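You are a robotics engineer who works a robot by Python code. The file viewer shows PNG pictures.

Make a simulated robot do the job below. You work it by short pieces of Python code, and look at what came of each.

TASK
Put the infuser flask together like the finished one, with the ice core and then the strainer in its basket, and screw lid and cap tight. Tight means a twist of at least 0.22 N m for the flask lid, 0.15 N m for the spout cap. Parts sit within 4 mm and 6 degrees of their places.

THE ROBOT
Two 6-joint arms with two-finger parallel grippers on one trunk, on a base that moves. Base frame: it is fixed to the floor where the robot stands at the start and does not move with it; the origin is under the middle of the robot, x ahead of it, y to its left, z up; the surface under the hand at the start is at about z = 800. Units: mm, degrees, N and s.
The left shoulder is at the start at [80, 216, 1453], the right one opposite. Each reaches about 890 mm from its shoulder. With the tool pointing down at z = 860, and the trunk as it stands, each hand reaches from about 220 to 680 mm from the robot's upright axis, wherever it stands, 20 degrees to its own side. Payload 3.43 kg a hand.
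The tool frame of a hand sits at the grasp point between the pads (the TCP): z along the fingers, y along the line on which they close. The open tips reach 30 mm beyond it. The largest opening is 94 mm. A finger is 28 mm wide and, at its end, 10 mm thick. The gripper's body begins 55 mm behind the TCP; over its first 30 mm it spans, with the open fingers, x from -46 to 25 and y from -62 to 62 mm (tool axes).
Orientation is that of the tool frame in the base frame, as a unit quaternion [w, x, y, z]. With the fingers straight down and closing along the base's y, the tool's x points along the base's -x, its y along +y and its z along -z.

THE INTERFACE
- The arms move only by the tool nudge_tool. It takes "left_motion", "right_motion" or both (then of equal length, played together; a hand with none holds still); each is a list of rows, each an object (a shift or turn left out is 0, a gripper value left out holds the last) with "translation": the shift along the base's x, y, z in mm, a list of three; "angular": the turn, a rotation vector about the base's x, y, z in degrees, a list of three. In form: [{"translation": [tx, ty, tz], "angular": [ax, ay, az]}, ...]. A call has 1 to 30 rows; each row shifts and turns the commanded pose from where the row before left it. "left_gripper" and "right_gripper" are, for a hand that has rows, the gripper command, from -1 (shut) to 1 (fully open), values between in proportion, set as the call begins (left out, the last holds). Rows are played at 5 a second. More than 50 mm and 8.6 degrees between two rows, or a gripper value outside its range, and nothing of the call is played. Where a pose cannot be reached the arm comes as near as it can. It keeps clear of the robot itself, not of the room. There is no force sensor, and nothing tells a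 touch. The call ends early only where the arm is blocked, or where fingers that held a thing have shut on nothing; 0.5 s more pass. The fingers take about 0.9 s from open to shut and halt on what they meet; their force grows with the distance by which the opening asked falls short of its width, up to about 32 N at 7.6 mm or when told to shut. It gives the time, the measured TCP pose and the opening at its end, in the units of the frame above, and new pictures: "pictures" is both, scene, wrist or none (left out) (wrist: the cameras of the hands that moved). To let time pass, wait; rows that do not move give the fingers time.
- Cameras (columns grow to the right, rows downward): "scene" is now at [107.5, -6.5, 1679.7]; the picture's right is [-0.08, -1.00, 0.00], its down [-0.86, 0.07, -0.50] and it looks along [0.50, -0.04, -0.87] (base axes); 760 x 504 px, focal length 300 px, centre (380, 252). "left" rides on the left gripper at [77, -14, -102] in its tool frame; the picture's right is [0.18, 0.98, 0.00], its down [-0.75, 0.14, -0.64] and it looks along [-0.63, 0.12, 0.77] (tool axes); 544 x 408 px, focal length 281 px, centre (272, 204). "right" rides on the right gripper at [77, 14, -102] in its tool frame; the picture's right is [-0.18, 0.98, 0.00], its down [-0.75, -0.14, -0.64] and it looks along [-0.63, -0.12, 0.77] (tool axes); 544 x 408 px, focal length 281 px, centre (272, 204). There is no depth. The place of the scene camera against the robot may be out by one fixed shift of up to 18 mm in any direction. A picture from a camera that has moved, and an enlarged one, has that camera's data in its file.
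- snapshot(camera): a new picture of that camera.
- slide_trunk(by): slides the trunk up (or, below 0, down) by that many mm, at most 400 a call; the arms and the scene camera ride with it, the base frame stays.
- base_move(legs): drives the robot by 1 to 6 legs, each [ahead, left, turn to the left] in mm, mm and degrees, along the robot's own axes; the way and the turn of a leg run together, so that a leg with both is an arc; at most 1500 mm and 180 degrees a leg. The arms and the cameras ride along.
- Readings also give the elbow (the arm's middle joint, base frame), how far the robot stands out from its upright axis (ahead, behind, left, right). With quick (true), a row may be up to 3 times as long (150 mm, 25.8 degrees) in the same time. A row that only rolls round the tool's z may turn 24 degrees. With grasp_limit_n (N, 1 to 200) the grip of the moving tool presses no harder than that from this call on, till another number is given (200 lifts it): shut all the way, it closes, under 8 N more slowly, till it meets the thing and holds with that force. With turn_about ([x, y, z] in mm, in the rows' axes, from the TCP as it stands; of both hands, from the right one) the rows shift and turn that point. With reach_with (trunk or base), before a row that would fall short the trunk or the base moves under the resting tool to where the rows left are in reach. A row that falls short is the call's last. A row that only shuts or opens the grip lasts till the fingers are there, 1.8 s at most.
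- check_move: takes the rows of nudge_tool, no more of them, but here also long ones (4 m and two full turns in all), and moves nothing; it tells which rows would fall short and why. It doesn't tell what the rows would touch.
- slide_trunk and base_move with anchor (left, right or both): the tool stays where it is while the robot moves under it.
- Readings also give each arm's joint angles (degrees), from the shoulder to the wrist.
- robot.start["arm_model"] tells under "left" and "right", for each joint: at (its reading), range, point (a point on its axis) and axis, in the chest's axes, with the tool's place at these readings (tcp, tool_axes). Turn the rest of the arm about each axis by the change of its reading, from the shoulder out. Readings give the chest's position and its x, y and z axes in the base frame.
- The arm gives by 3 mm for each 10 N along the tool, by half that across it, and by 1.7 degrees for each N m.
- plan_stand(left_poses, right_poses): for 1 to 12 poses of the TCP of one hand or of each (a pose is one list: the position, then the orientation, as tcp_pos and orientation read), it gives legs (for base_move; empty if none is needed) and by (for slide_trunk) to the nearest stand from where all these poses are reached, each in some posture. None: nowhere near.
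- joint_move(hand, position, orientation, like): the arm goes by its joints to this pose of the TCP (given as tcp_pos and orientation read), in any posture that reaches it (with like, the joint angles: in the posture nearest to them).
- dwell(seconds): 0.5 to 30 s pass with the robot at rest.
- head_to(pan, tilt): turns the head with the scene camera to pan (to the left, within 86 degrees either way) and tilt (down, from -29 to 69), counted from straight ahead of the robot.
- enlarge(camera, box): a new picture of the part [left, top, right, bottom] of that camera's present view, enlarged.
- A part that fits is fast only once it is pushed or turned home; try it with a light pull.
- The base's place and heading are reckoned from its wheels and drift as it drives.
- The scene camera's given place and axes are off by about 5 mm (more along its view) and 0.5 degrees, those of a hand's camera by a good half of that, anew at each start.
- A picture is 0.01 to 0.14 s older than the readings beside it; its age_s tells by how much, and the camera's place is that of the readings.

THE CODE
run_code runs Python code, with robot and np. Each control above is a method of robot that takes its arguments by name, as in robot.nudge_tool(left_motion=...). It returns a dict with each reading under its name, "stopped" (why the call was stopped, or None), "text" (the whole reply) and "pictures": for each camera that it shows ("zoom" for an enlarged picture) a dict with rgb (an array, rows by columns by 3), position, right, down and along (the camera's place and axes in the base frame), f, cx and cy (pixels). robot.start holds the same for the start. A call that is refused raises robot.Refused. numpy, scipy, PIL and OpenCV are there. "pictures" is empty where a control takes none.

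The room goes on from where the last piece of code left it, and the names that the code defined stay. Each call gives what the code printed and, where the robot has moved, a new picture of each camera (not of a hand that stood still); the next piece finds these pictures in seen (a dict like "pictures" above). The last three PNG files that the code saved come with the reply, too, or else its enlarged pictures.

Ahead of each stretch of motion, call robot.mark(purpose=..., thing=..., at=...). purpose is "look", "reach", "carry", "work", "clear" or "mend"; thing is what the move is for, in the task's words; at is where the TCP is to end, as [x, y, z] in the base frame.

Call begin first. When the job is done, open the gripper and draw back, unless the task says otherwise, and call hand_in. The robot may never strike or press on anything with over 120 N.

Request:
begin()

```text
The code runs in /workdir/runs/start0.
t: 0.0
left_tcp_pos: [526.7, 320.1, 999.6]
left_orientation: [0.0, 0.001, 1.0, 0.0]
left_finger_gap: 93.8
left_joint angles: [13.1, 18.7, 0.0, 93.1, 0.0, -111.8, -13.1]
left_elbow: [226.5, 250.4, 1123.7]
right_tcp_pos: [497.3, -515.1, 998.5]
right_orientation: [0.0, 0.0, 1.0, 0.0]
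right_finger_gap: 94.3
right_joint angles: [35.7, 27.3, 0.0, 79.4, 0.0, -106.7, -35.7]
right_elbow: [237.6, -332.4, 1148.7]
trunk travel left (down, up): [-784.0, 56.0]
robot x, y, heading: [-0.6, 1.3, 0.0]
stands out: [575.0, 332.0, 382.0, 577.0]
chest position: [0.4, 0.7, 1453.6]
chest axes: [[1.0, 0.0, -0.0002], [0.0, 1.0, 0.0], [0.0002, 0.0, 1.0]]
head pan, tilt: [-4.7, 60.0]
at 0 s; pictures: scene, right, left
```

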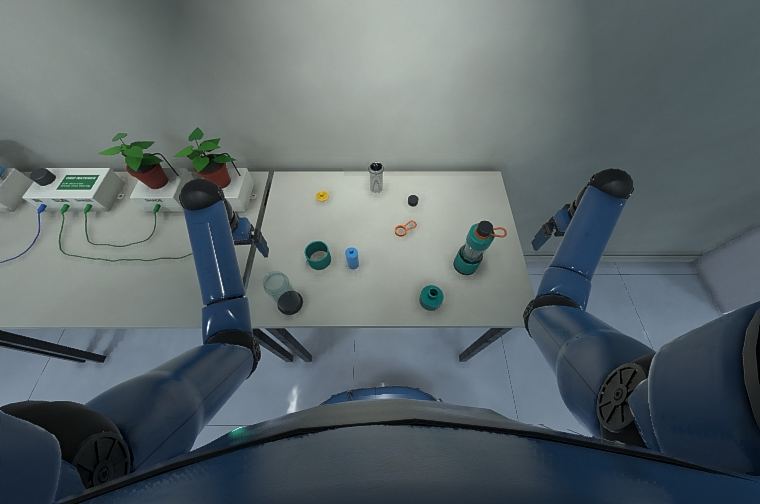

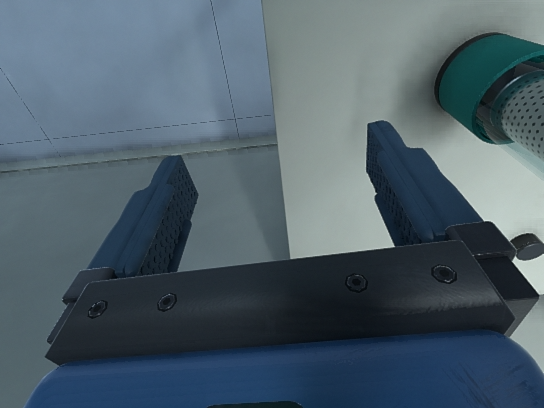

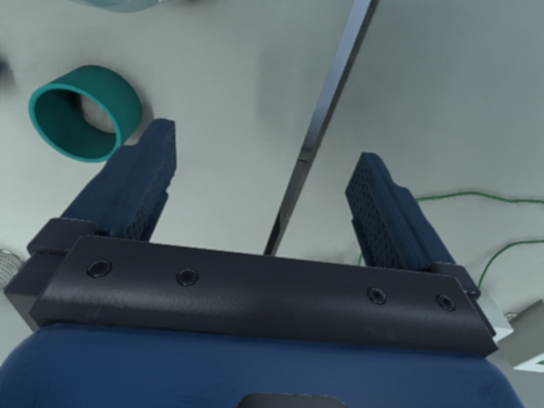

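```python
from PIL import Image
import json
def save(p,name):
    Image.fromarray(p['rgb'] if isinstance(p,dict) else p).save(name)
print(robot.start.keys())
print(json.dumps(robot.start['arm_model'],default=str))
for k,v in robot.start['pictures'].items():
    print(k,{a:b for a,b in v.items() if a!='rgb'})
r=robot.enlarge(camera='scene',box=[240,150,540,340]); save(r['pictures']['zoom'],'a.png'); print({a:b for a,b in r['pictures']['zoom'].items() if a!='rgb'}, r['pictures']['zoom']['rgb'].shape)
r=robot.enlarge(camera='scene',box=[430,205,530,290]); save(r['pictures']['zoom'],'b.png')
r=robot.enlarge(camera='scene',box=[250,230,370,325]); save(r['pictures']['zoom'],'c.png')
```

```text
dict_keys(['stopped', 'text', 't', 'left_tcp_pos', 'left_orientation', 'left_finger_gap', 'left_joint angles', 'left_elbow', 'right_tcp_pos', 'right_orientation', 'right_finger_gap', 'right_joint angles', 'right_elbow', 'trunk travel left (down, up)', 'robot x, y, heading', 'stands out', 'chest position', 'chest axes', 'head pan, tilt', 'pictures', 'arm_model'])
{"left": {"at": [13.1, 18.73, 0.0, 93.05, 0.0, -111.78, -13.11], "range": [[-107.0, 107.0], [-66.0, 124.0], [0.0, 0.0], [2.0, 147.0], [-164.0, 164.0], [-115.0, 115.0], [-172.0, 172.0]], "point": [[79.6, 215.7, 102.1], [79.6, 215.7, 0.2], [113.7, 223.6, -102.7], [227.2, 250.0, -331.1], [332.5, 274.5, -327.7], [527.8, 320.0, -247.6], [527.8, 320.0, -317.6]], "axis": [[-0.0002, 0.0, 1.0], [0.2267, -0.974, 0.0001], [0.0, 0.0, 0.0], [0.2267, -0.974, 0.0001], [-0.9043, -0.2105, -0.3713], [0.2267, -0.974, 0.0001], [-0.0002, 0.0, 1.0]], "slides": [false, false, false, false, false, false, false], "tcp": [527.8, 320.0, -452.6], "tool_axes": [[-1.0, 0.0, -0.0002], [0.0, 1.0, 0.0], [0.0002, 0.0, -1.0]]}, "right": {"at": [35.66, 27.29, 0.0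, 79.4, 0.0, -106.7, -35.66], "range": [[-107.0, 107.0], [-66.0, 124.0], [0.0, 0.0], [2.0, 147.0], [-164.0, 164.0], [-115.0, 115.0], [-172.0, 172.0]], "point": [[79.6, -215.6, 102.1], [79.6, -215.6, 0.2], [120.2, -244.6, -96.4], [241.5, -331.6, -304.8], [329.2, -394.6, -311.1], [497.2, -515.2, -249.0], [497.2, -515.2, -319.0]], "axis": [[0.0002, 0.0, -1.0], [-0.583, -0.8125, -0.0001], [0.0, 0.0, 0.0], [-0.583, -0.8125, -0.0001], [0.7781, -0.5584, 0.2875], [-0.583, -0.8124, 0.0], [0.0002, -0.0001, -1.0]], "slides": [false, false, false, false, false, false, false], "tcp": [497.2, -515.2, -454.0], "tool_axes": [[-1.0, 0.0001, -0.0002], [0.0001, 1.0, -0.0001], [0.0002, -0.0001, -1.0]]}}
scene {'position': array([ 107.5,   -6.5, 1679.7]), 'right': array([-0.0823, -0.9966,  0.    ]), 'down': array([-0.8633,  0.0713, -0.4996]), 'along': array([ 0.4979, -0.0411, -0.8662]), 'f': 300.5, 'cx': 380.0, 'cy': 252.0, 'age_s': 0.05}
right {'position': array([ 420.8, -501.6, 1099.9]), 'right': array([ 0.1833,  0.9831, -0.    ]), 'down': array([ 0.7541, -0.1406,  0.6415]), 'along': array([ 0.6307, -0.1175, -0.7671]), 'f': 281.4, 'cx': 272.0, 'cy': 204.0, 'age_s': 0.04}
left {'position': array([ 450.3,  305.9, 1102. ]), 'right': array([-1.836e-01,  9.830e-01, -7.000e-04]), 'down': array([0.7534, 0.1412, 0.6423]), 'along': array([ 0.6314,  0.1175, -0.7665]), 'f': 281.4, 'cx': 272.0, 'cy': 204.0, 'age_s': 0.047}
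{'position': array([ 107.5,   -6.5, 1679.7]), 'right': array([-0.0823, -0.9966,  0.    ]), 'down': array([-0.8633,  0.0713, -0.4996]), 'along': array([ 0.4979, -0.0411, -0.8662]), 'f': 761.2, 'cx': 354.7, 'cy': 269.7, 'age_s': 0.05} (504, 760, 3)
at 0 s; pictures: a.png, b.png, c.png
```

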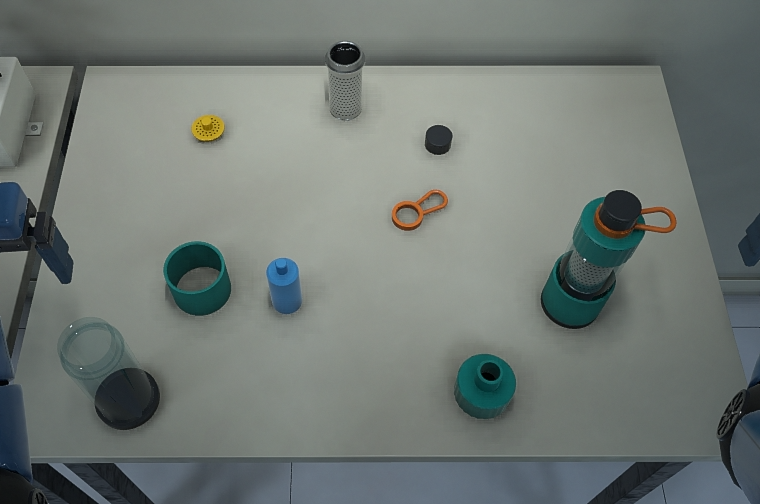

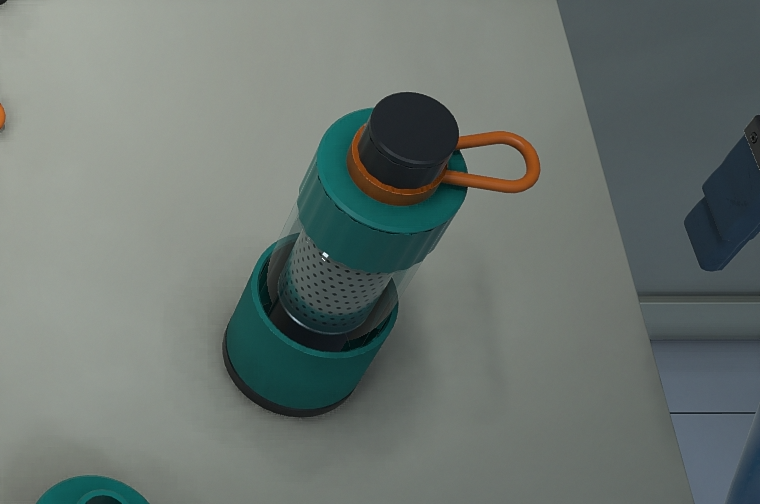

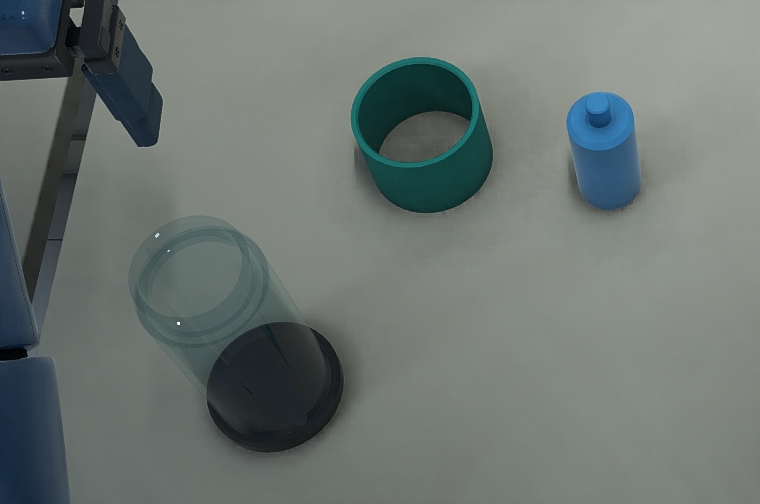

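```python
Z={}
def zoom(name,cx,cy,w=60,cam='scene',h=None):
    if h is None: h=w*(504/760 if cam=='scene' else 408/544)
    r=robot.enlarge(camera=cam,box=[cx-w/2,cy-h/2,cx+w/2,cy+h/2]); p=r['pictures']['zoom']; Z[name]=p; save(p,name+'.png'); return p
zoom('basket',376,178,66); zoom('strainer',322,197,50); zoom('cap_loop',408,215,84)
for k,v in Z.items(): print(k,v['f'],v['cx'],v['cy'])
```

```text
basket 3457.7 426.0 1103.5
strainer 4561.6 1260.5 1086.9
cap_loop 2714.1 127.1 586.2
at 0 s; pictures: basket.png, strainer.png, cap_loop.png
```

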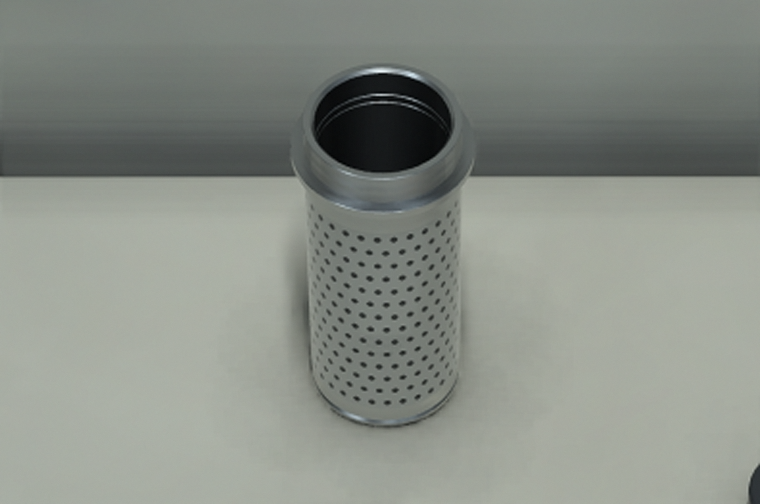

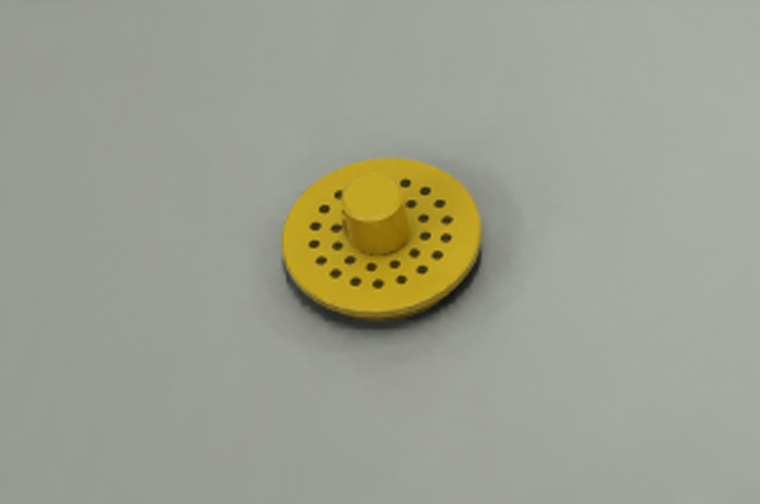

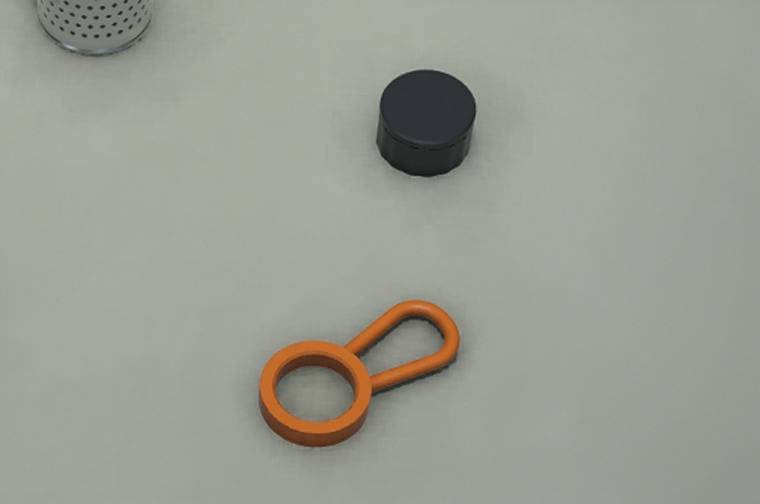

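```python
zoom('lid',431,297,60); zoom('bottle',283,294,84); zoom('fin',478,248,96)
```

```text
at 0 s; pictures: lid.png, bottle.png, fin.png
```

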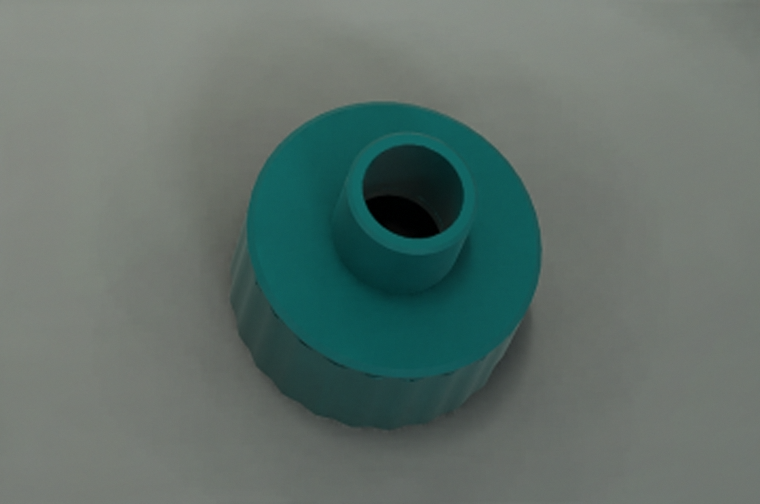

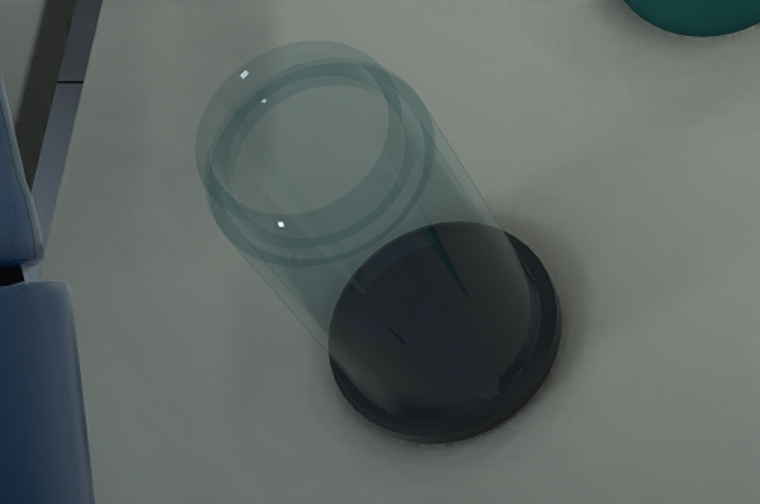

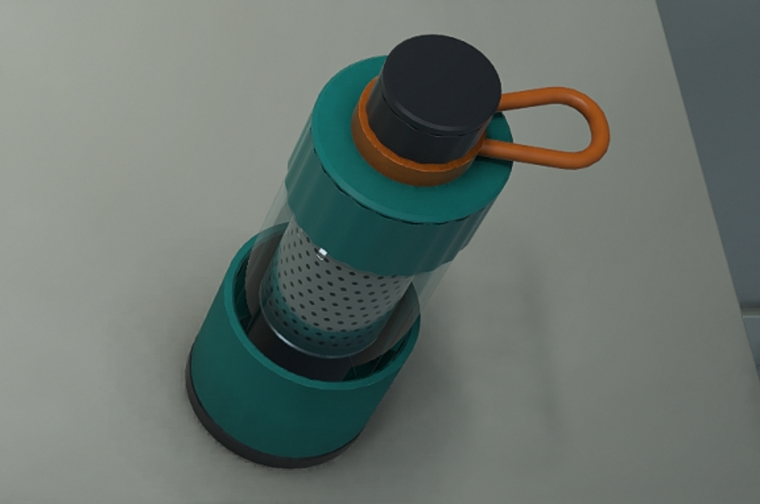

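```python
zoom('sleeve',318,255,60); zoom('core',352,258,50); zoom('finR',464,100,160,cam='right')
```

```text
at 0 s; pictures: sleeve.png, core.png, finR.png
```

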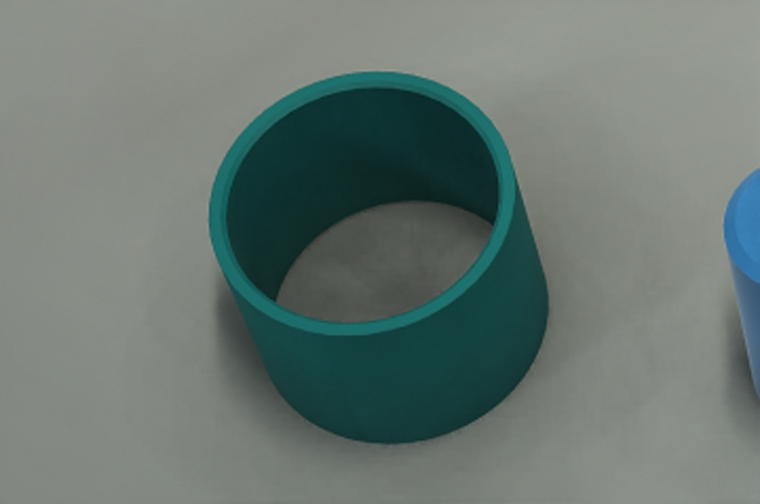

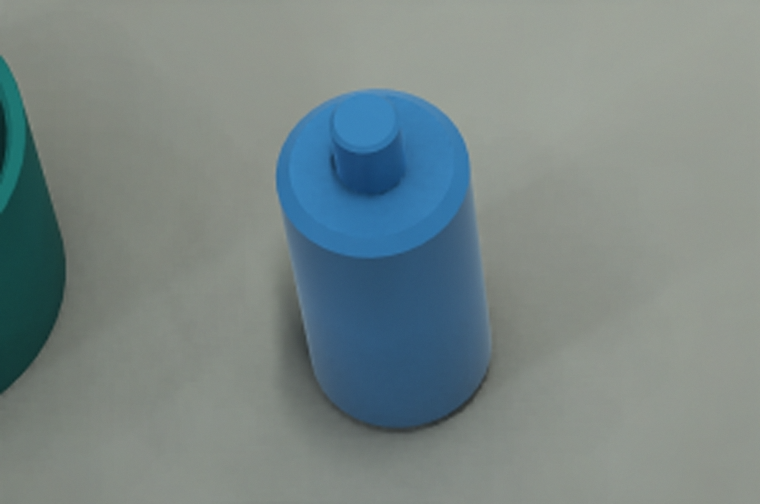

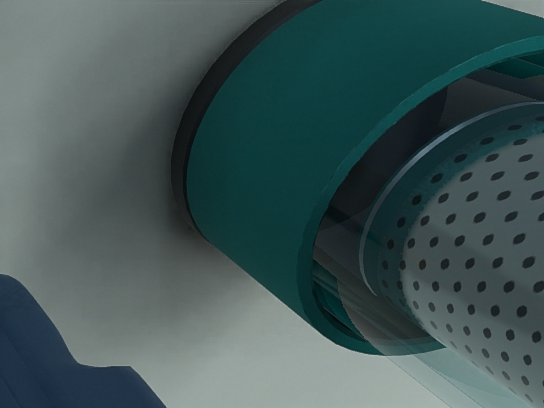

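```python
import cv2
from scipy.optimize import least_squares
from scipy.spatial.transform import Rotation as Rot
from scipy import ndimage as ndi
def proj(p,P):
    P=np.asarray(P,float); d=P-p['position']
    z=d@p['along']
    return np.stack([p['cx']+p['f']*(d@p['right'])/z, p['cy']+p['f']*(d@p['down'])/z],-1)
def ray(p,uv):
    uv=np.asarray(uv,float)
    d=p['along']+((uv[...,0:1]-p['cx'])/p['f'])*p['right']+((uv[...,1:2]-p['cy'])/p['f'])*p['down']
    return d/np.linalg.norm(d,axis=-1,keepdims=True)
def onz(p,uv,z):
    d=ray(p,uv); t=(z-p['position'][2])/d[...,2:3]
    return p['position']+t*d
def circ(x,y,z,r,n=120,a0=0,a1=360):
    a=np.radians(np.linspace(a0,a1,n)); return np.stack([x+r*np.cos(a),y+r*np.sin(a),np.full(n,z)],-1)
def fitc(P):
    A=np.c_[2*P[:,0],2*P[:,1],np.ones(len(P))]; b=(P[:,:2]**2).sum(1)
    s=np.linalg.lstsq(A,b,rcond=None)[0]; return s[0],s[1],np.sqrt(s[2]+s[0]**2+s[1]**2)
def fitstack(p,rings,z0=800,same=[]):
    # rings: list of pixel lists; first is at z0
    x,y,r=fitc(onz(p,rings[0],z0))
    def un(v):
        zs=[z0]+list(v[2:2+len(rings)-1]); rs=list(v[2+len(rings)-1:])
        return zs,rs
    def res(v):
        zs,rs=un(v); o=[]
        for R,z,r in zip(rings,zs,rs):
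            P=onz(p,R,z); o+=list(np.hypot(P[:,0]-v[0],P[:,1]-v[1])-r)
        for i,j in same: o.append(5*(rs[i]-rs[j]))
        return o
    s=least_squares(res,[x,y]+[z0+30]*(len(rings)-1)+[r]*len(rings))
    zs,rs=un(s.x)
    print('xy',s.x[:2].round(1),'h',(np.array(zs)-z0).round(1),'D',(2*np.array(rs)).round(1),'rms',np.sqrt(np.mean(np.square(s.fun))).round(2))
    return s.x[:2],zs,rs
def draw(p,curves,name,scale=1,gain=1.0):
    im=np.clip(p['rgb'].astype(float)*gain,0,255).astype(np.uint8)
    if scale!=1: im=cv2.resize(im,None,fx=scale,fy=scale,interpolation=cv2.INTER_CUBIC)
    im=np.ascontiguousarray(im)
    cols=[(255,0,0),(255,255,0),(255,0,255),(0,255,0),(0,255,255),(255,128,0)]
    for i,c in enumerate(curves):
        uv=proj(p,c)*scale-0.5
        for q in uv:
            if abs(q).max()<5000: cv2.circle(im,(int(round(q[0]*16)),int(round(q[1]*16))),12,cols[i%6],-1,cv2.LINE_AA,4)
    save(im,name)
print('sleeve'); fitstack(Z['sleeve'],[[(280,395),(320,429),(390,443),(460,428),(520,385),(548,320)],[(209,220),(240,135),(300,88),(380,71),(460,95),(515,180),(490,265),(430,316),(350,335),(270,318),(225,275)],[(227,220),(260,135),(380,87),(470,125),(498,190),(450,287),(350,322),(265,295)]],same=[(0,1)])
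print('core'); fitstack(Z['core'],[[(318,385),(350,418),(400,431),(450,416),(485,380)],[(276,180),(300,120),(375,89),(440,112),(470,170),(440,232),(370,258),(305,236)],[(331,122),(365,92),(400,120),(365,153)]],same=[(0,1)])
print('lid'); fitstack(Z['lid'],[[(231,300),(245,350),(275,388),(315,416),(390,429),(440,418),(490,380)],[(247,230),(280,148),(380,101),(480,138),(541,250),(505,340),(405,379),(300,343),(258,285)],[(346,190),(365,150),(410,132),(460,155),(477,200),(455,242),(415,253),(365,232)],[(362,188),(410,144),(464,195),(415,238)]],same=[(0,1)])
print('basket'); fitstack(Z['basket'],[[(316,392),(345,419),(385,427),(425,418),(455,392)],[(291,155),(305,187),(340,207),(385,213),(430,205),(465,182),(477,150)],[(304,125),(330,80),(383,64),(440,82),(463,125),(440,163),(383,181),(328,163)],[(314,124),(383,73),(453,124),(383,173)]])
print('bottle'); fitstack(Z['bottle'],[[(335,385),(370,425),(440,443),(510,420),(550,375),(562,325)],[(195,150),(225,82),(320,41),(380,65),(404,130),(370,200),(285,238),(220,212)]])
print('cap'); fitstack(Z['cap_loop'],[[(378,145),(395,168),(425,176),(455,168),(471,148)],[(379,110),(395,80),(427,69),(462,82),(476,110),(460,139),(427,149),(393,138)]],same=[(0,1)])
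print('loop'); fitstack(Z['cap_loop'],[[(261,412),(280,437),(315,446),(350,437),(368,412)],[(259,388),(278,352),(315,340),(355,354),(371,387),(353,421),(315,433),(275,420)],[(275,388),(315,354),(355,387),(315,421)]],same=[(0,1)])
print('strainer'); fitstack(Z['strainer'],[[(283,240),(310,183),(385,157),(455,181),(481,230),(450,286),(375,312),(310,292)],[(342,197),(372,172),(402,196),(372,222)]],z0=806)
print('fin'); fitstack(Z['fin'],[[(186,385),(205,430),(245,458),(290,468),(335,457)],[(224,295),(240,345),(285,380),(335,391),(385,375),(418,330),(250,240)],[(312,125),(330,78),(375,56),(330,180),(375,213),(420,223),(470,213),(505,180),(513,150)],[(381,80),(400,45),(435,34),(480,52),(501,95),(485,126),(447,135),(400,116)]])
```

```text
sleeve
xy [599.3 153.8] h [ 0.  59.3 58.6] D [76.2 76.2 67.7] rms 0.21
core
xy [573.2  43. ] h [ 0.  77.3 97.4] D [39.4 39.4 13.9] rms 0.13
lid
xy [ 428.5 -189.1] h [ 0.  36.  64.6 65.7] D [69.3 69.3 29.8 23.2] rms 0.26
basket
xy [891.5 -58.3] h [  0.    6.8 116.4  86.7] D [ 43.4 171.4  48.6  67.1] rms 9.45
bottle
xy [454.4 241.4] h [  0.  163.2] D [77.6 60.7] rms 0.6
cap
xy [ 816.8 -188.1] h [ 0.  17.8] D [40.5 40.6] rms 0.51
loop
xy [ 690.7 -127.6] h [0.  9.4 8.7] D [43.4 43.4 31.1] rms 0.26
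strainer
xy [871.  149.2] h [  0.  873.7] D [  49.3 1558.4] rms 0.36
fin
xy [ 540.6 -323.8] h [  0.   68.9 187.8 220.7] D [75.6 75.5 69.7 40.5] rms 0.56
at 0 s; pictures: none, as the robot has not moved
```

```python
S0=robot.start['pictures']['scene']; L0=robot.start['pictures']['left']; R0=robot.start['pictures']['right']
def fitstack(p,rings,z0=800,same=[],h0=None):
    x,y,r=fitc(onz(p,rings[0],z0))
    def un(v):
        zs=[z0]+list(v[2:2+len(rings)-1]); rs=list(v[2+len(rings)-1:])
        return zs,rs
    def res(v):
        zs,rs=un(v); o=[]
        for R,z,r in zip(rings,zs,rs):
            P=onz(p,R,z); o+=list((np.hypot(P[:,0]-v[0],P[:,1]-v[1])-r)*(p['position'][2]-z0)/(p['position'][2]-z))
        for i,j in same: o.append(5*(rs[i]-rs[j]))
        return o
    s=least_squares(res,[x,y]+[z0+h for h in h0]+[r]*len(rings))
    zs,rs=un(s.x)
    print('xy',s.x[:2].round(1),'h',(np.array(zs)-z0).round(1),'D',(2*np.array(rs)).round(1),'rms',np.sqrt(np.mean(np.square(s.fun))).round(2))
    return s.x[:2],zs,rs
print('basket'); fitstack(Z['basket'],[[(316,392),(345,419),(385,427),(425,418),(455,392)],[(291,155),(305,187),(340,207),(385,213),(430,205),(465,182),(477,150)],[(304,125),(330,80),(383,64),(440,82),(463,125),(440,163),(383,181),(328,163)],[(314,124),(383,73),(453,124),(383,173)]],h0=[100,110,110],same=[(0,2)])
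print('strainer'); fitstack(Z['strainer'],[[(283,240),(310,183),(385,157),(455,181),(481,230),(450,286),(375,312),(310,292)],[(342,197),(372,172),(402,196),(372,222)]],z0=808,h0=[15])
print('table corners',onz(S0,[(274,171.5),(500.5,171.5),(252,326),(524,326)],800).round(0))
print('legs at floor',onz(S0,[(287,361),(307,361),(463,361),(100,361)],0).round(0))
for z in (100,200,300,400): print('base front',z,onz(S0,[(380,387),(325,402),(437,401)],z).round(0).tolist())
zoom('under',380,375,300)
zoom('lhand',245,235,70); zoom('rhand',555,225,70)
```

```text
basket
xy [896.1 -58.4] h [  0.  102.4 112.  111.6] D [49.  58.3 49.  42.5] rms 0.35
strainer
xy [869.2 148.8] h [ 0.  13.5] D [49.2 15.3] rms 0.4
table corners [[1018.  343.  800.]
 [ 944. -559.  800.]
 [ 392.  350.  800.]
 [ 326. -452.  800.]]
legs at floor [[ 445.  464.    0.]
 [ 436.  357.    0.]
 [ 367. -472.    0.]
 [ 527. 1458.    0.]]
base front 100 [[267.0, -20.0, 100.0], [224.0, 244.0, 100.0], [184.0, -283.0, 100.0]]
base front 200 [[257.0, -19.0, 200.0], [216.0, 228.0, 200.0], [180.0, -265.0, 200.0]]
base front 300 [[247.0, -18.0, 300.0], [209.0, 212.0, 300.0], [175.0, -248.0, 300.0]]
base front 400 [[237.0, -17.0, 400.0], [202.0, 196.0, 400.0], [170.0, -230.0, 400.0]]
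at 0 s; pictures: under.png, lhand.png, rhand.png
```

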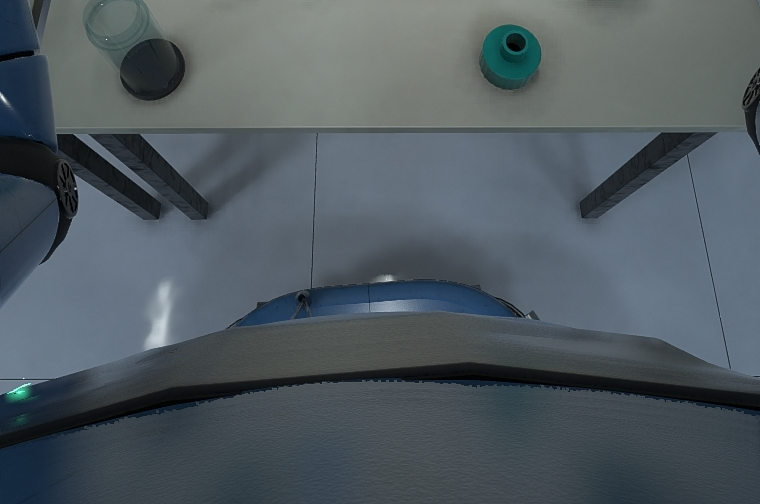

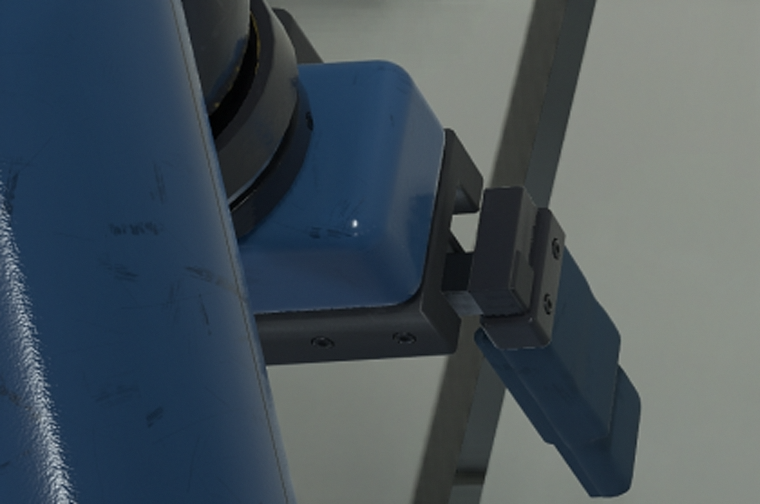

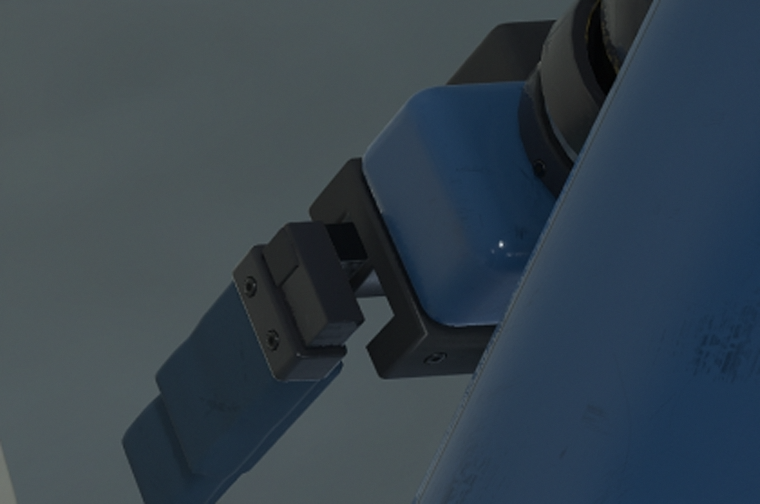

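```python
def Rq(q): return Rot.from_quat([q[1],q[2],q[3],q[0]]).as_matrix()
def qR(R):
    q=Rot.from_matrix(R).as_quat(); return [q[3],q[0],q[1],q[2]]
def pose(r,h): return np.array(r[h+'_tcp_pos'],float),Rq(r[h+'_orientation'])
def seg(a,b,n=30): return np.linspace(np.array(a,float),np.array(b,float),n)
def fingers(r,h,w=14):
    P,R=pose(r,h); g=r[h+'_finger_gap']/2; o=[]
    for s in (-1,1):
        c=np.vstack([seg([-w,s*g,30],[w,s*g,30]),seg([w,s*g,30],[w,s*g,-40]),seg([-w,s*g,30],[-w,s*g,-40]),seg([-w,s*(g+10),30],[w,s*(g+10),30]),seg([-w,s*g,0],[w,s*g,0])])
        o.append(P+c@R.T)
    return o
st=robot.start
p=zoom('lf',130,180,180,cam='left'); draw(p,fingers(st,'left'),'a.png',scale=1.5,gain=1.6)
p=zoom('rf',410,180,180,cam='right'); draw(p,fingers(st,'right'),'b.png',scale=1.5,gain=1.6)
p=zoom('lhand',255,243,60); draw(p,fingers(st,'left'),'c1.png',gain=1.5)
p=zoom('rhand',548,235,60); draw(p,fingers(st,'right'),'c2.png',gain=2)
save(np.hstack([np.array(Image.open('c1.png')),np.array(Image.open('c2.png'))]),'c.png')
import os; os.remove('c1.png'); os.remove('c2.png'); os.remove('lhand.png'); os.remove('rhand.png'); os.remove('lf.png'); os.remove('rf.png')
```

```text
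at 0 s; pictures: a.png, b.png, c.png
```

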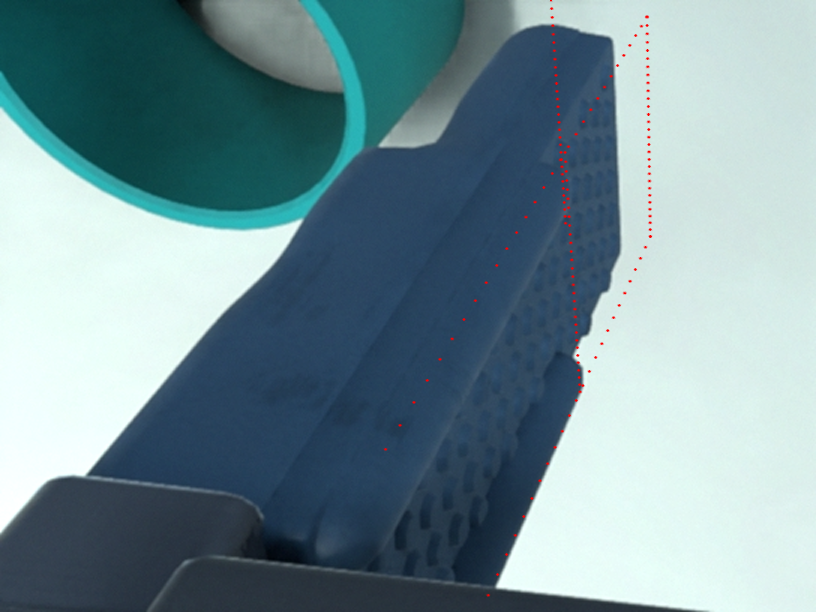

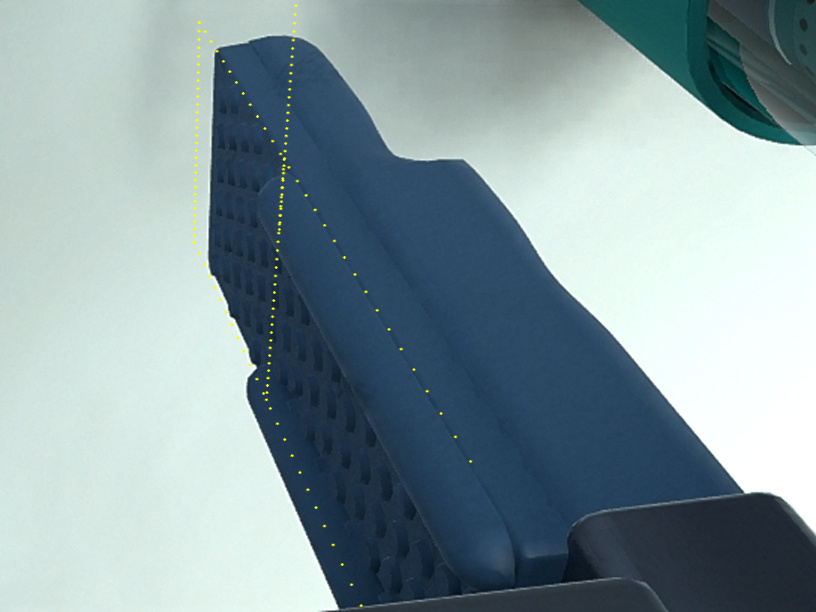

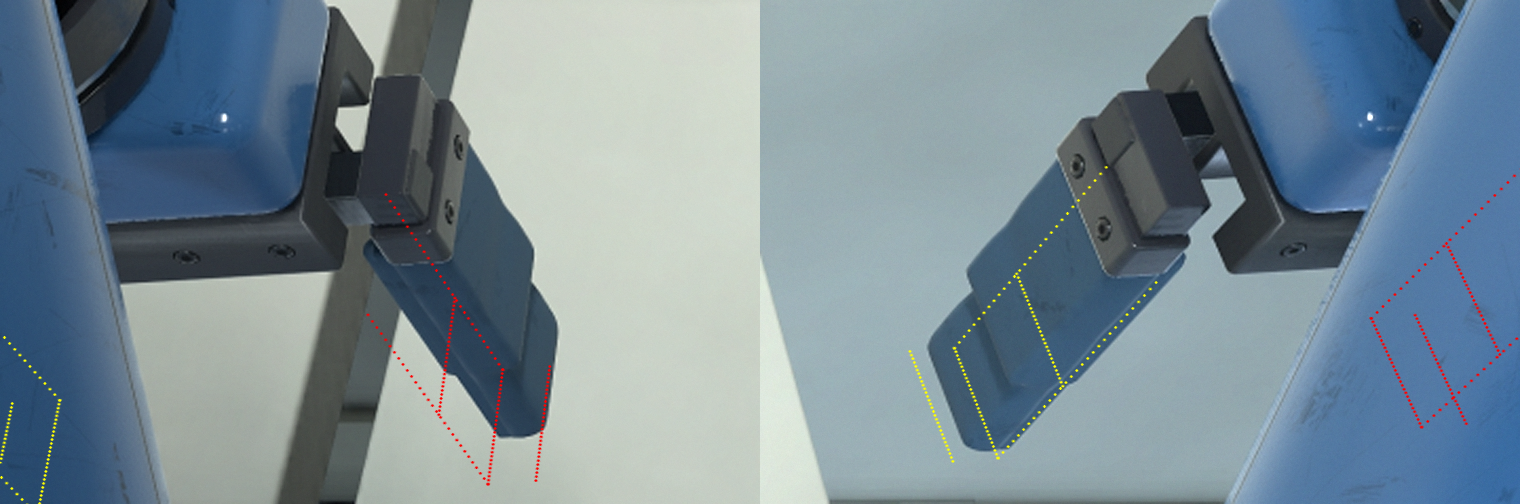

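```python
AM=robot.start['arm_model']
def rv(ax,deg): return Rot.from_rotvec(np.radians(deg)*np.array(ax,float)).as_matrix()
def Rz(d): return rv([0,0,1],d)
def Ry(d): return rv([0,1,0],d)
def Rx(d): return rv([1,0,0],d)
DOWN=np.diag([-1.,1,-1])
def ori(yaw,lean=0):
    # lean>0: fingers lean along the yaw heading, camera underneath; lean<0: fingers lean the other way, camera on top
    return Rz(yaw)@Ry(-lean)@DOWN
def fk(h,q):
    m=AM[h]; R=np.eye(3); t=np.zeros(3); pts=[]
    for i in range(7):
        ax=np.array(m['axis'][i],float); pt=np.array(m['point'][i],float); pts.append(R@pt+t)
        if np.linalg.norm(ax)<.5: continue
        Ri=rv(ax/np.linalg.norm(ax),q[i]-m['at'][i]); ti=pt-Ri@pt
        t=R@ti+t; R=R@Ri
    return R@np.array(m['tcp'])+t, R@np.array(m['tool_axes']).T, pts
def ik(h,P,R):
    # chest frame; returns list of (margin,q)
    s=1 if h=='left' else -1
    W=np.array(P)-205*R[:,2]; d=W-np.array([79.6,215.7*s,0.2])
    yaw=np.degrees(np.arctan2(d[1],d[0])); rad=np.hypot(d[0],d[1]); L=np.linalg.norm(d); a,b=364.3,319.7
    if L>a+b-0.01: return [(-(L-a-b)-14,None)]
    el=np.degrees(np.arccos(np.clip((L*L-a*a-b*b)/(2*a*b),-1,1)))
    ua=np.degrees(np.arctan2(rad,-d[2]))-np.degrees(np.arctan2(b*np.sin(np.radians(el)),a+b*np.cos(np.radians(el))))
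    q2=ua-5.85; q4=ua+el+6.64-q2
    F=Rz(yaw)@Ry(-(q2+q4))   # forearm frame, z points back up the forearm
    M=F.T@R@DOWN.T           # = Rz(q5) Ry(-q6) Rz(q7) (left)
    out=[]
    for sg in (1,-1):
        be=sg*np.degrees(np.arccos(np.clip(M[2,2],-1,1)))
        al=np.degrees(np.arctan2(sg*M[1,2],sg*M[0,2])); ga=np.degrees(np.arctan2(sg*M[2,1],-sg*M[2,0]))
        q=np.array([s*yaw,q2,0,q4,s*al,-be,s*ga]); rg=np.array(AM[h]['range'])
        mg=np.minimum(q-rg[:,0],rg[:,1]-q); mg[2]=99
        out.append((mg.min(),q))
    return out
for h in ('left','right'):
    q=[20,10,0,70,35,-60,50]; P,R,_=fk(h,q); print(ik(h,P,R)[0])
def ikw(h,P,R,stand):
    bx,by,hd,cz=stand; B=Rz(hd)
    return ik(h,B.T@(np.array(P,float)-[bx,by,cz]),B.T@R)
def show(h,P,R,stand,nm=''):
    o=ikw(h,P,R,stand); print(nm,h,[(round(m),None if q is None else q.round(0).tolist()) for m,q in o])
def zr(h,P,R,st3,mg=3):
    zs=[z for z in range(1100,1510,10) if ikw(h,P,R,list(st3)+[z])[0][0]>mg]
    return (zs[0],zs[-1]) if zs else None
for st3 in [(0,0,0),(150,0,0),(200,0,0),(230,0,0),(200,-50,0),(200,0,-5),(200,0,10),(180,-50,15)]:
    print(st3)
    for h in ('left','right'):
        print('  ',h,{n:zr(h,P,ori(0),st3) for n,P in dict(basket=(893,-58,933),strainer=(866,149,840),cap=(815,-188,833),core=(570,43,910),lid=(428,-189,835),b1100=(450,241,1110),b1000=(450,241,1000)).items()})
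```

```text
(np.float64(55.023335309399066), array([ 19.9840489 ,  10.00171448,   0.        ,  69.99057153,
        35.00637296, -59.97666469,  50.00968436]))
(np.float64(55.02369836424124), array([ 19.98030682,   9.99345128,   0.        ,  70.01789993,
        34.99543588, -59.97630164,  50.01421639]))
(0, 0, 0)
   left {'basket': None, 'strainer': None, 'cap': None, 'core': (1330, 1500), 'lid': (1250, 1460), 'b1100': None, 'b1000': (1480, 1500)}
   right {'basket': None, 'strainer': None, 'cap': None, 'core': (1300, 1500), 'lid': (1320, 1500), 'b1100': (1470, 1500), 'b1000': (1360, 1500)}
(150, 0, 0)
   left {'basket': None, 'strainer': (1120, 1280), 'cap': None, 'core': (1390, 1500), 'lid': (1300, 1500), 'b1100': None, 'b1000': (1480, 1500)}
   right {'basket': (1100, 1190), 'strainer': None, 'cap': (1190, 1390), 'core': (1380, 1500), 'lid': (1310, 1500), 'b1100': None, 'b1000': (1430, 1500)}
(200, 0, 0)
   left {'basket': (1100, 1260), 'strainer': (1200, 1390), 'cap': (1100, 1170), 'core': (1400, 1500), 'lid': (1300, 1500), 'b1100': None, 'b1000': (1460, 1500)}
   right {'basket': (1220, 1390), 'strainer': None, 'cap': (1240, 1460), 'core': (1390, 1500), 'lid': (1290, 1500), 'b1100': None, 'b1000': (1440, 1500)}
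(230, 0, 0)
   left {'basket': (1200, 1360), 'strainer': (1230, 1430), 'cap': (1100, 1260), 'core': (1400, 1500), 'lid': (1310, 1500), 'b1100': None, 'b1000': (1460, 1500)}
   right {'basket': (1270, 1450), 'strainer': (1100, 1200), 'cap': (1260, 1490), 'core': (1390, 1500), 'lid': (1300, 1500), 'b1100': None, 'b1000': (1450, 1500)}
(200, -50, 0)
   left {'basket': (1180, 1340), 'strainer': (1200, 1390), 'cap': (1100, 1270), 'core': (1400, 1500), 'lid': (1320, 1500), 'b1100': None, 'b1000': (1470, 1500)}
   right {'basket': (1190, 1350), 'strainer': None, 'cap': (1240, 1450), 'core': (1380, 1500), 'lid': (1300, 1500), 'b1100': None, 'b1000': (1410, 1500)}
(200, 0, -5)
   left {'basket': (1180, 1340), 'strainer': (1220, 1420), 'cap': (1100, 1240), 'core': (1400, 1500), 'lid': (1310, 1500), 'b1100': None, 'b1000': (1460, 1500)}
   right {'basket': (1170, 1340), 'strainer': None, 'cap': (1230, 1430), 'core': (1390, 1500), 'lid': (1300, 1500), 'b1100': None, 'b1000': (1430, 1500)}
(200, 0, 10)
   left {'basket': None, 'strainer': (1140, 1310), 'cap': None, 'core': (1390, 1500), 'lid': (1290, 1500), 'b1100': None, 'b1000': (1480, 1500)}
   right {'basket': (1280, 1470), 'strainer': (1100, 1250), 'cap': (1270, 1500), 'core': (1400, 1500), 'lid': (1310, 1500), 'b1100': None, 'b1000': (1460, 1500)}
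(180, -50, 15)
   left {'basket': None, 'strainer': (1100, 1200), 'cap': None, 'core': (1390, 1500), 'lid': (1300, 1500), 'b1100': None, 'b1000': (1490, 1500)}
   right {'basket': (1270, 1450), 'strainer': (1100, 1150), 'cap': (1260, 1490), 'core': (1390, 1500), 'lid': (1300, 1500), 'b1100': None, 'b1000': (1440, 1500)}
at 0 s; pictures: none, as the robot has not moved
```

```python
import math,itertools,time
def Rz(d):
    c,s=math.cos(math.radians(d)),math.sin(math.radians(d)); return np.array([[c,-s,0],[s,c,0],[0,0,1.]])
def Ry(d):
    c,s=math.cos(math.radians(d)),math.sin(math.radians(d)); return np.array([[c,0,s],[0,1.,0],[-s,0,c]])
def mg(h,P,R,st):
    m,q=ikw(h,P,R,st)[0]
    if q is None: return m
    rg=np.array(AM[h]['range']); k=np.minimum(q-rg[:,0],rg[:,1]-q); k[2]=99;k[6]=99; k[3]=min(q[3]-22,147-q[3])
    return k.min()
def minlean(h,Ps,st):
    for ln in range(0,65,5):
        ok=True;ys=[]
        for grp in Ps:
            b=max((min(mg(h,P,ori(y,ln),st) for P in grp),y) for y in (range(-120,121,20) if ln else [0]))
            ys.append(b[1])
            if b[0]<2: ok=False;break
        if ok: return ln
    return None
B=(452,243)
t0=time.time()
for bx,by,hd in [(180,0,0),(180,50,10),(180,0,10),(180,-50,10),(180,-90,15),(200,-60,0),(200,-60,8),(220,-60,0),(220,-90,0)]:
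  for cz in (1420,1453,1480,1505):
    st=(bx,by,hd,cz)
    print(st,'Rtop1060 %.0f cap %.0f lid %.0f'%(mg('right',B+(1062,),ori(0),st),mg('right',(815,-188,833),ori(0),st),min(mg('right',(428,-189,z),ori(0),st) for z in (840,950))),
      'Lhold %.0f Lsleeve %.0f'%(mg('left',B+(905,),ori(90,-82),st),mg('left',(597,156,835),ori(110,-70),st)),
      'basketR',minlean('right',[[(893,-58,930)],[B+(1105,),B+(990,)]],st),
      'coreR',minlean('right',[[(570,43,920)],[B+(1105,),B+(1005,)]],st),
      'strR',minlean('right',[[(866,149,835)],[B+(1035,)]],st),
      'strL',minlean('left',[[(866,149,835)],[B+(1035,)]],st))
print(time.time()-t0)
```

```text
(180, 0, 0, 1420) Rtop1060 -8 cap 9 lid 6 Lhold -19 Lsleeve 29 basketR 25 coreR 25 strR None strL 45
(180, 0, 0, 1453) Rtop1060 -3 cap -24 lid 12 Lhold -15 Lsleeve 31 basketR 20 coreR 20 strR None strL 25
(180, 0, 0, 1480) Rtop1060 1 cap -40 lid 17 Lhold -12 Lsleeve 28 basketR 25 coreR 15 strR None strL None
(180, 0, 0, 1505) Rtop1060 5 cap -56 lid 22 Lhold -8 Lsleeve 14 basketR 30 coreR 10 strR None strL None
(180, 50, 10, 1420) Rtop1060 -15 cap 29 lid 6 Lhold -7 Lsleeve 40 basketR 30 coreR 30 strR 30 strL 40
(180, 50, 10, 1453) Rtop1060 -10 cap 17 lid 11 Lhold -4 Lsleeve 35 basketR 25 coreR 25 strR None strL None
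(180, 50, 10, 1480) Rtop1060 -5 cap -4 lid 16 Lhold -2 Lsleeve 23 basketR 20 coreR 20 strR None strL None
(180, 50, 10, 1505) Rtop1060 -1 cap -30 lid 21 Lhold 1 Lsleeve 5 basketR 15 coreR 15 strR None strL None
(180, 0, 10, 1420) Rtop1060 -11 cap 30 lid 5 Lhold -13 Lsleeve 33 basketR 25 coreR 25 strR None strL 40
(180, 0, 10, 1453) Rtop1060 -6 cap 18 lid 11 Lhold -10 Lsleeve 32 basketR 20 coreR 20 strR None strL None
(180, 0, 10, 1480) Rtop1060 -2 cap -1 lid 16 Lhold -7 Lsleeve 19 basketR 15 coreR 15 strR None strL None
(180, 0, 10, 1505) Rtop1060 2 cap -29 lid 21 Lhold -3 Lsleeve -15 basketR 15 coreR 10 strR None strL None
(180, -50, 10, 1420) Rtop1060 -6 cap 28 lid 6 Lhold -18 Lsleeve 26 basketR 25 coreR 25 strR None strL 35
(180, -50, 10, 1453) Rtop1060 -1 cap 16 lid 12 Lhold -14 Lsleeve 27 basketR 15 coreR 15 strR None strL None
(180, -50, 10, 1480) Rtop1060 3 cap -15 lid 17 Lhold -10 Lsleeve 11 basketR 15 coreR 10 strR None strL None
(180, -50, 10, 1505) Rtop1060 7 cap -31 lid 21 Lhold -4 Lsleeve -24 basketR 20 coreR 5 strR None strL None
(180, -90, 15, 1420) Rtop1060 -3 cap 32 lid 7 Lhold -18 Lsleeve 24 basketR 20 coreR 20 strR None strL None
(180, -90, 15, 1453) Rtop1060 1 cap 22 lid 12 Lhold -13 Lsleeve 14 basketR 15 coreR 15 strR None strL None
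(180, -90, 15, 1480) Rtop1060 5 cap 9 lid 17 Lhold -6 Lsleeve -22 basketR 15 coreR 10 strR None strL None
(180, -90, 15, 1505) Rtop1060 9 cap -22 lid 21 Lhold -26 Lsleeve -43 basketR 20 coreR 0 strR None strL None
(200, -60, 0, 1420) Rtop1060 -2 cap 19 lid 5 Lhold -26 Lsleeve 19 basketR 20 coreR 20 strR None strL 45
(200, -60, 0, 1453) Rtop1060 2 cap -4 lid 12 Lhold -21 Lsleeve 22 basketR 15 coreR 10 strR None strL 25
(200, -60, 0, 1480) Rtop1060 6 cap -30 lid 17 Lhold -17 Lsleeve 25 basketR 25 coreR 5 strR None strL 25
(200, -60, 0, 1505) Rtop1060 10 cap -46 lid 21 Lhold -11 Lsleeve 9 basketR 30 coreR 0 strR None strL None
(200, -60, 8, 1420) Rtop1060 -5 cap 33 lid 6 Lhold -22 Lsleeve 23 basketR 20 coreR 20 strR None strL 45
(200, -60, 8, 1453) Rtop1060 -0 cap 22 lid 12 Lhold -18 Lsleeve 26 basketR 15 coreR 15 strR None strL 30
(200, -60, 8, 1480) Rtop1060 4 cap 8 lid 16 Lhold -13 Lsleeve 19 basketR 10 coreR 10 strR None strL None
(200, -60, 8, 1505) Rtop1060 8 cap -23 lid 21 Lhold -7 Lsleeve -15 basketR 15 coreR 5 strR None strL None
(220, -60, 0, 1420) Rtop1060 -3 cap 28 lid 7 Lhold -28 Lsleeve 17 basketR 20 coreR 20 strR None strL 55
(220, -60, 0, 1453) Rtop1060 2 cap 16 lid 13 Lhold -24 Lsleeve 20 basketR 15 coreR 15 strR None strL 35
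(220, -60, 0, 1480) Rtop1060 6 cap -15 lid 18 Lhold -19 Lsleeve 23 basketR 15 coreR 5 strR None strL 20
(220, -60, 0, 1505) Rtop1060 10 cap -31 lid 22 Lhold -13 Lsleeve 15 basketR 20 coreR 0 strR None strL 30
(220, -90, 0, 1420) Rtop1060 1 cap 26 lid 5 Lhold -30 Lsleeve 13 basketR 15 coreR 15 strR None strL 50
(220, -90, 0, 1453) Rtop1060 5 cap 12 lid 12 Lhold -24 Lsleeve 17 basketR 15 coreR 10 strR None strL 20
(220, -90, 0, 1480) Rtop1060 10 cap -19 lid 17 Lhold -19 Lsleeve 20 basketR 20 coreR 0 strR None strL 20
(220, -90, 0, 1505) Rtop1060 14 cap -36 lid 21 Lhold -11 Lsleeve 7 basketR 25 coreR 0 strR None strL 30
0.6674461364746094
at 0 s; pictures: none, as the robot has not moved
```

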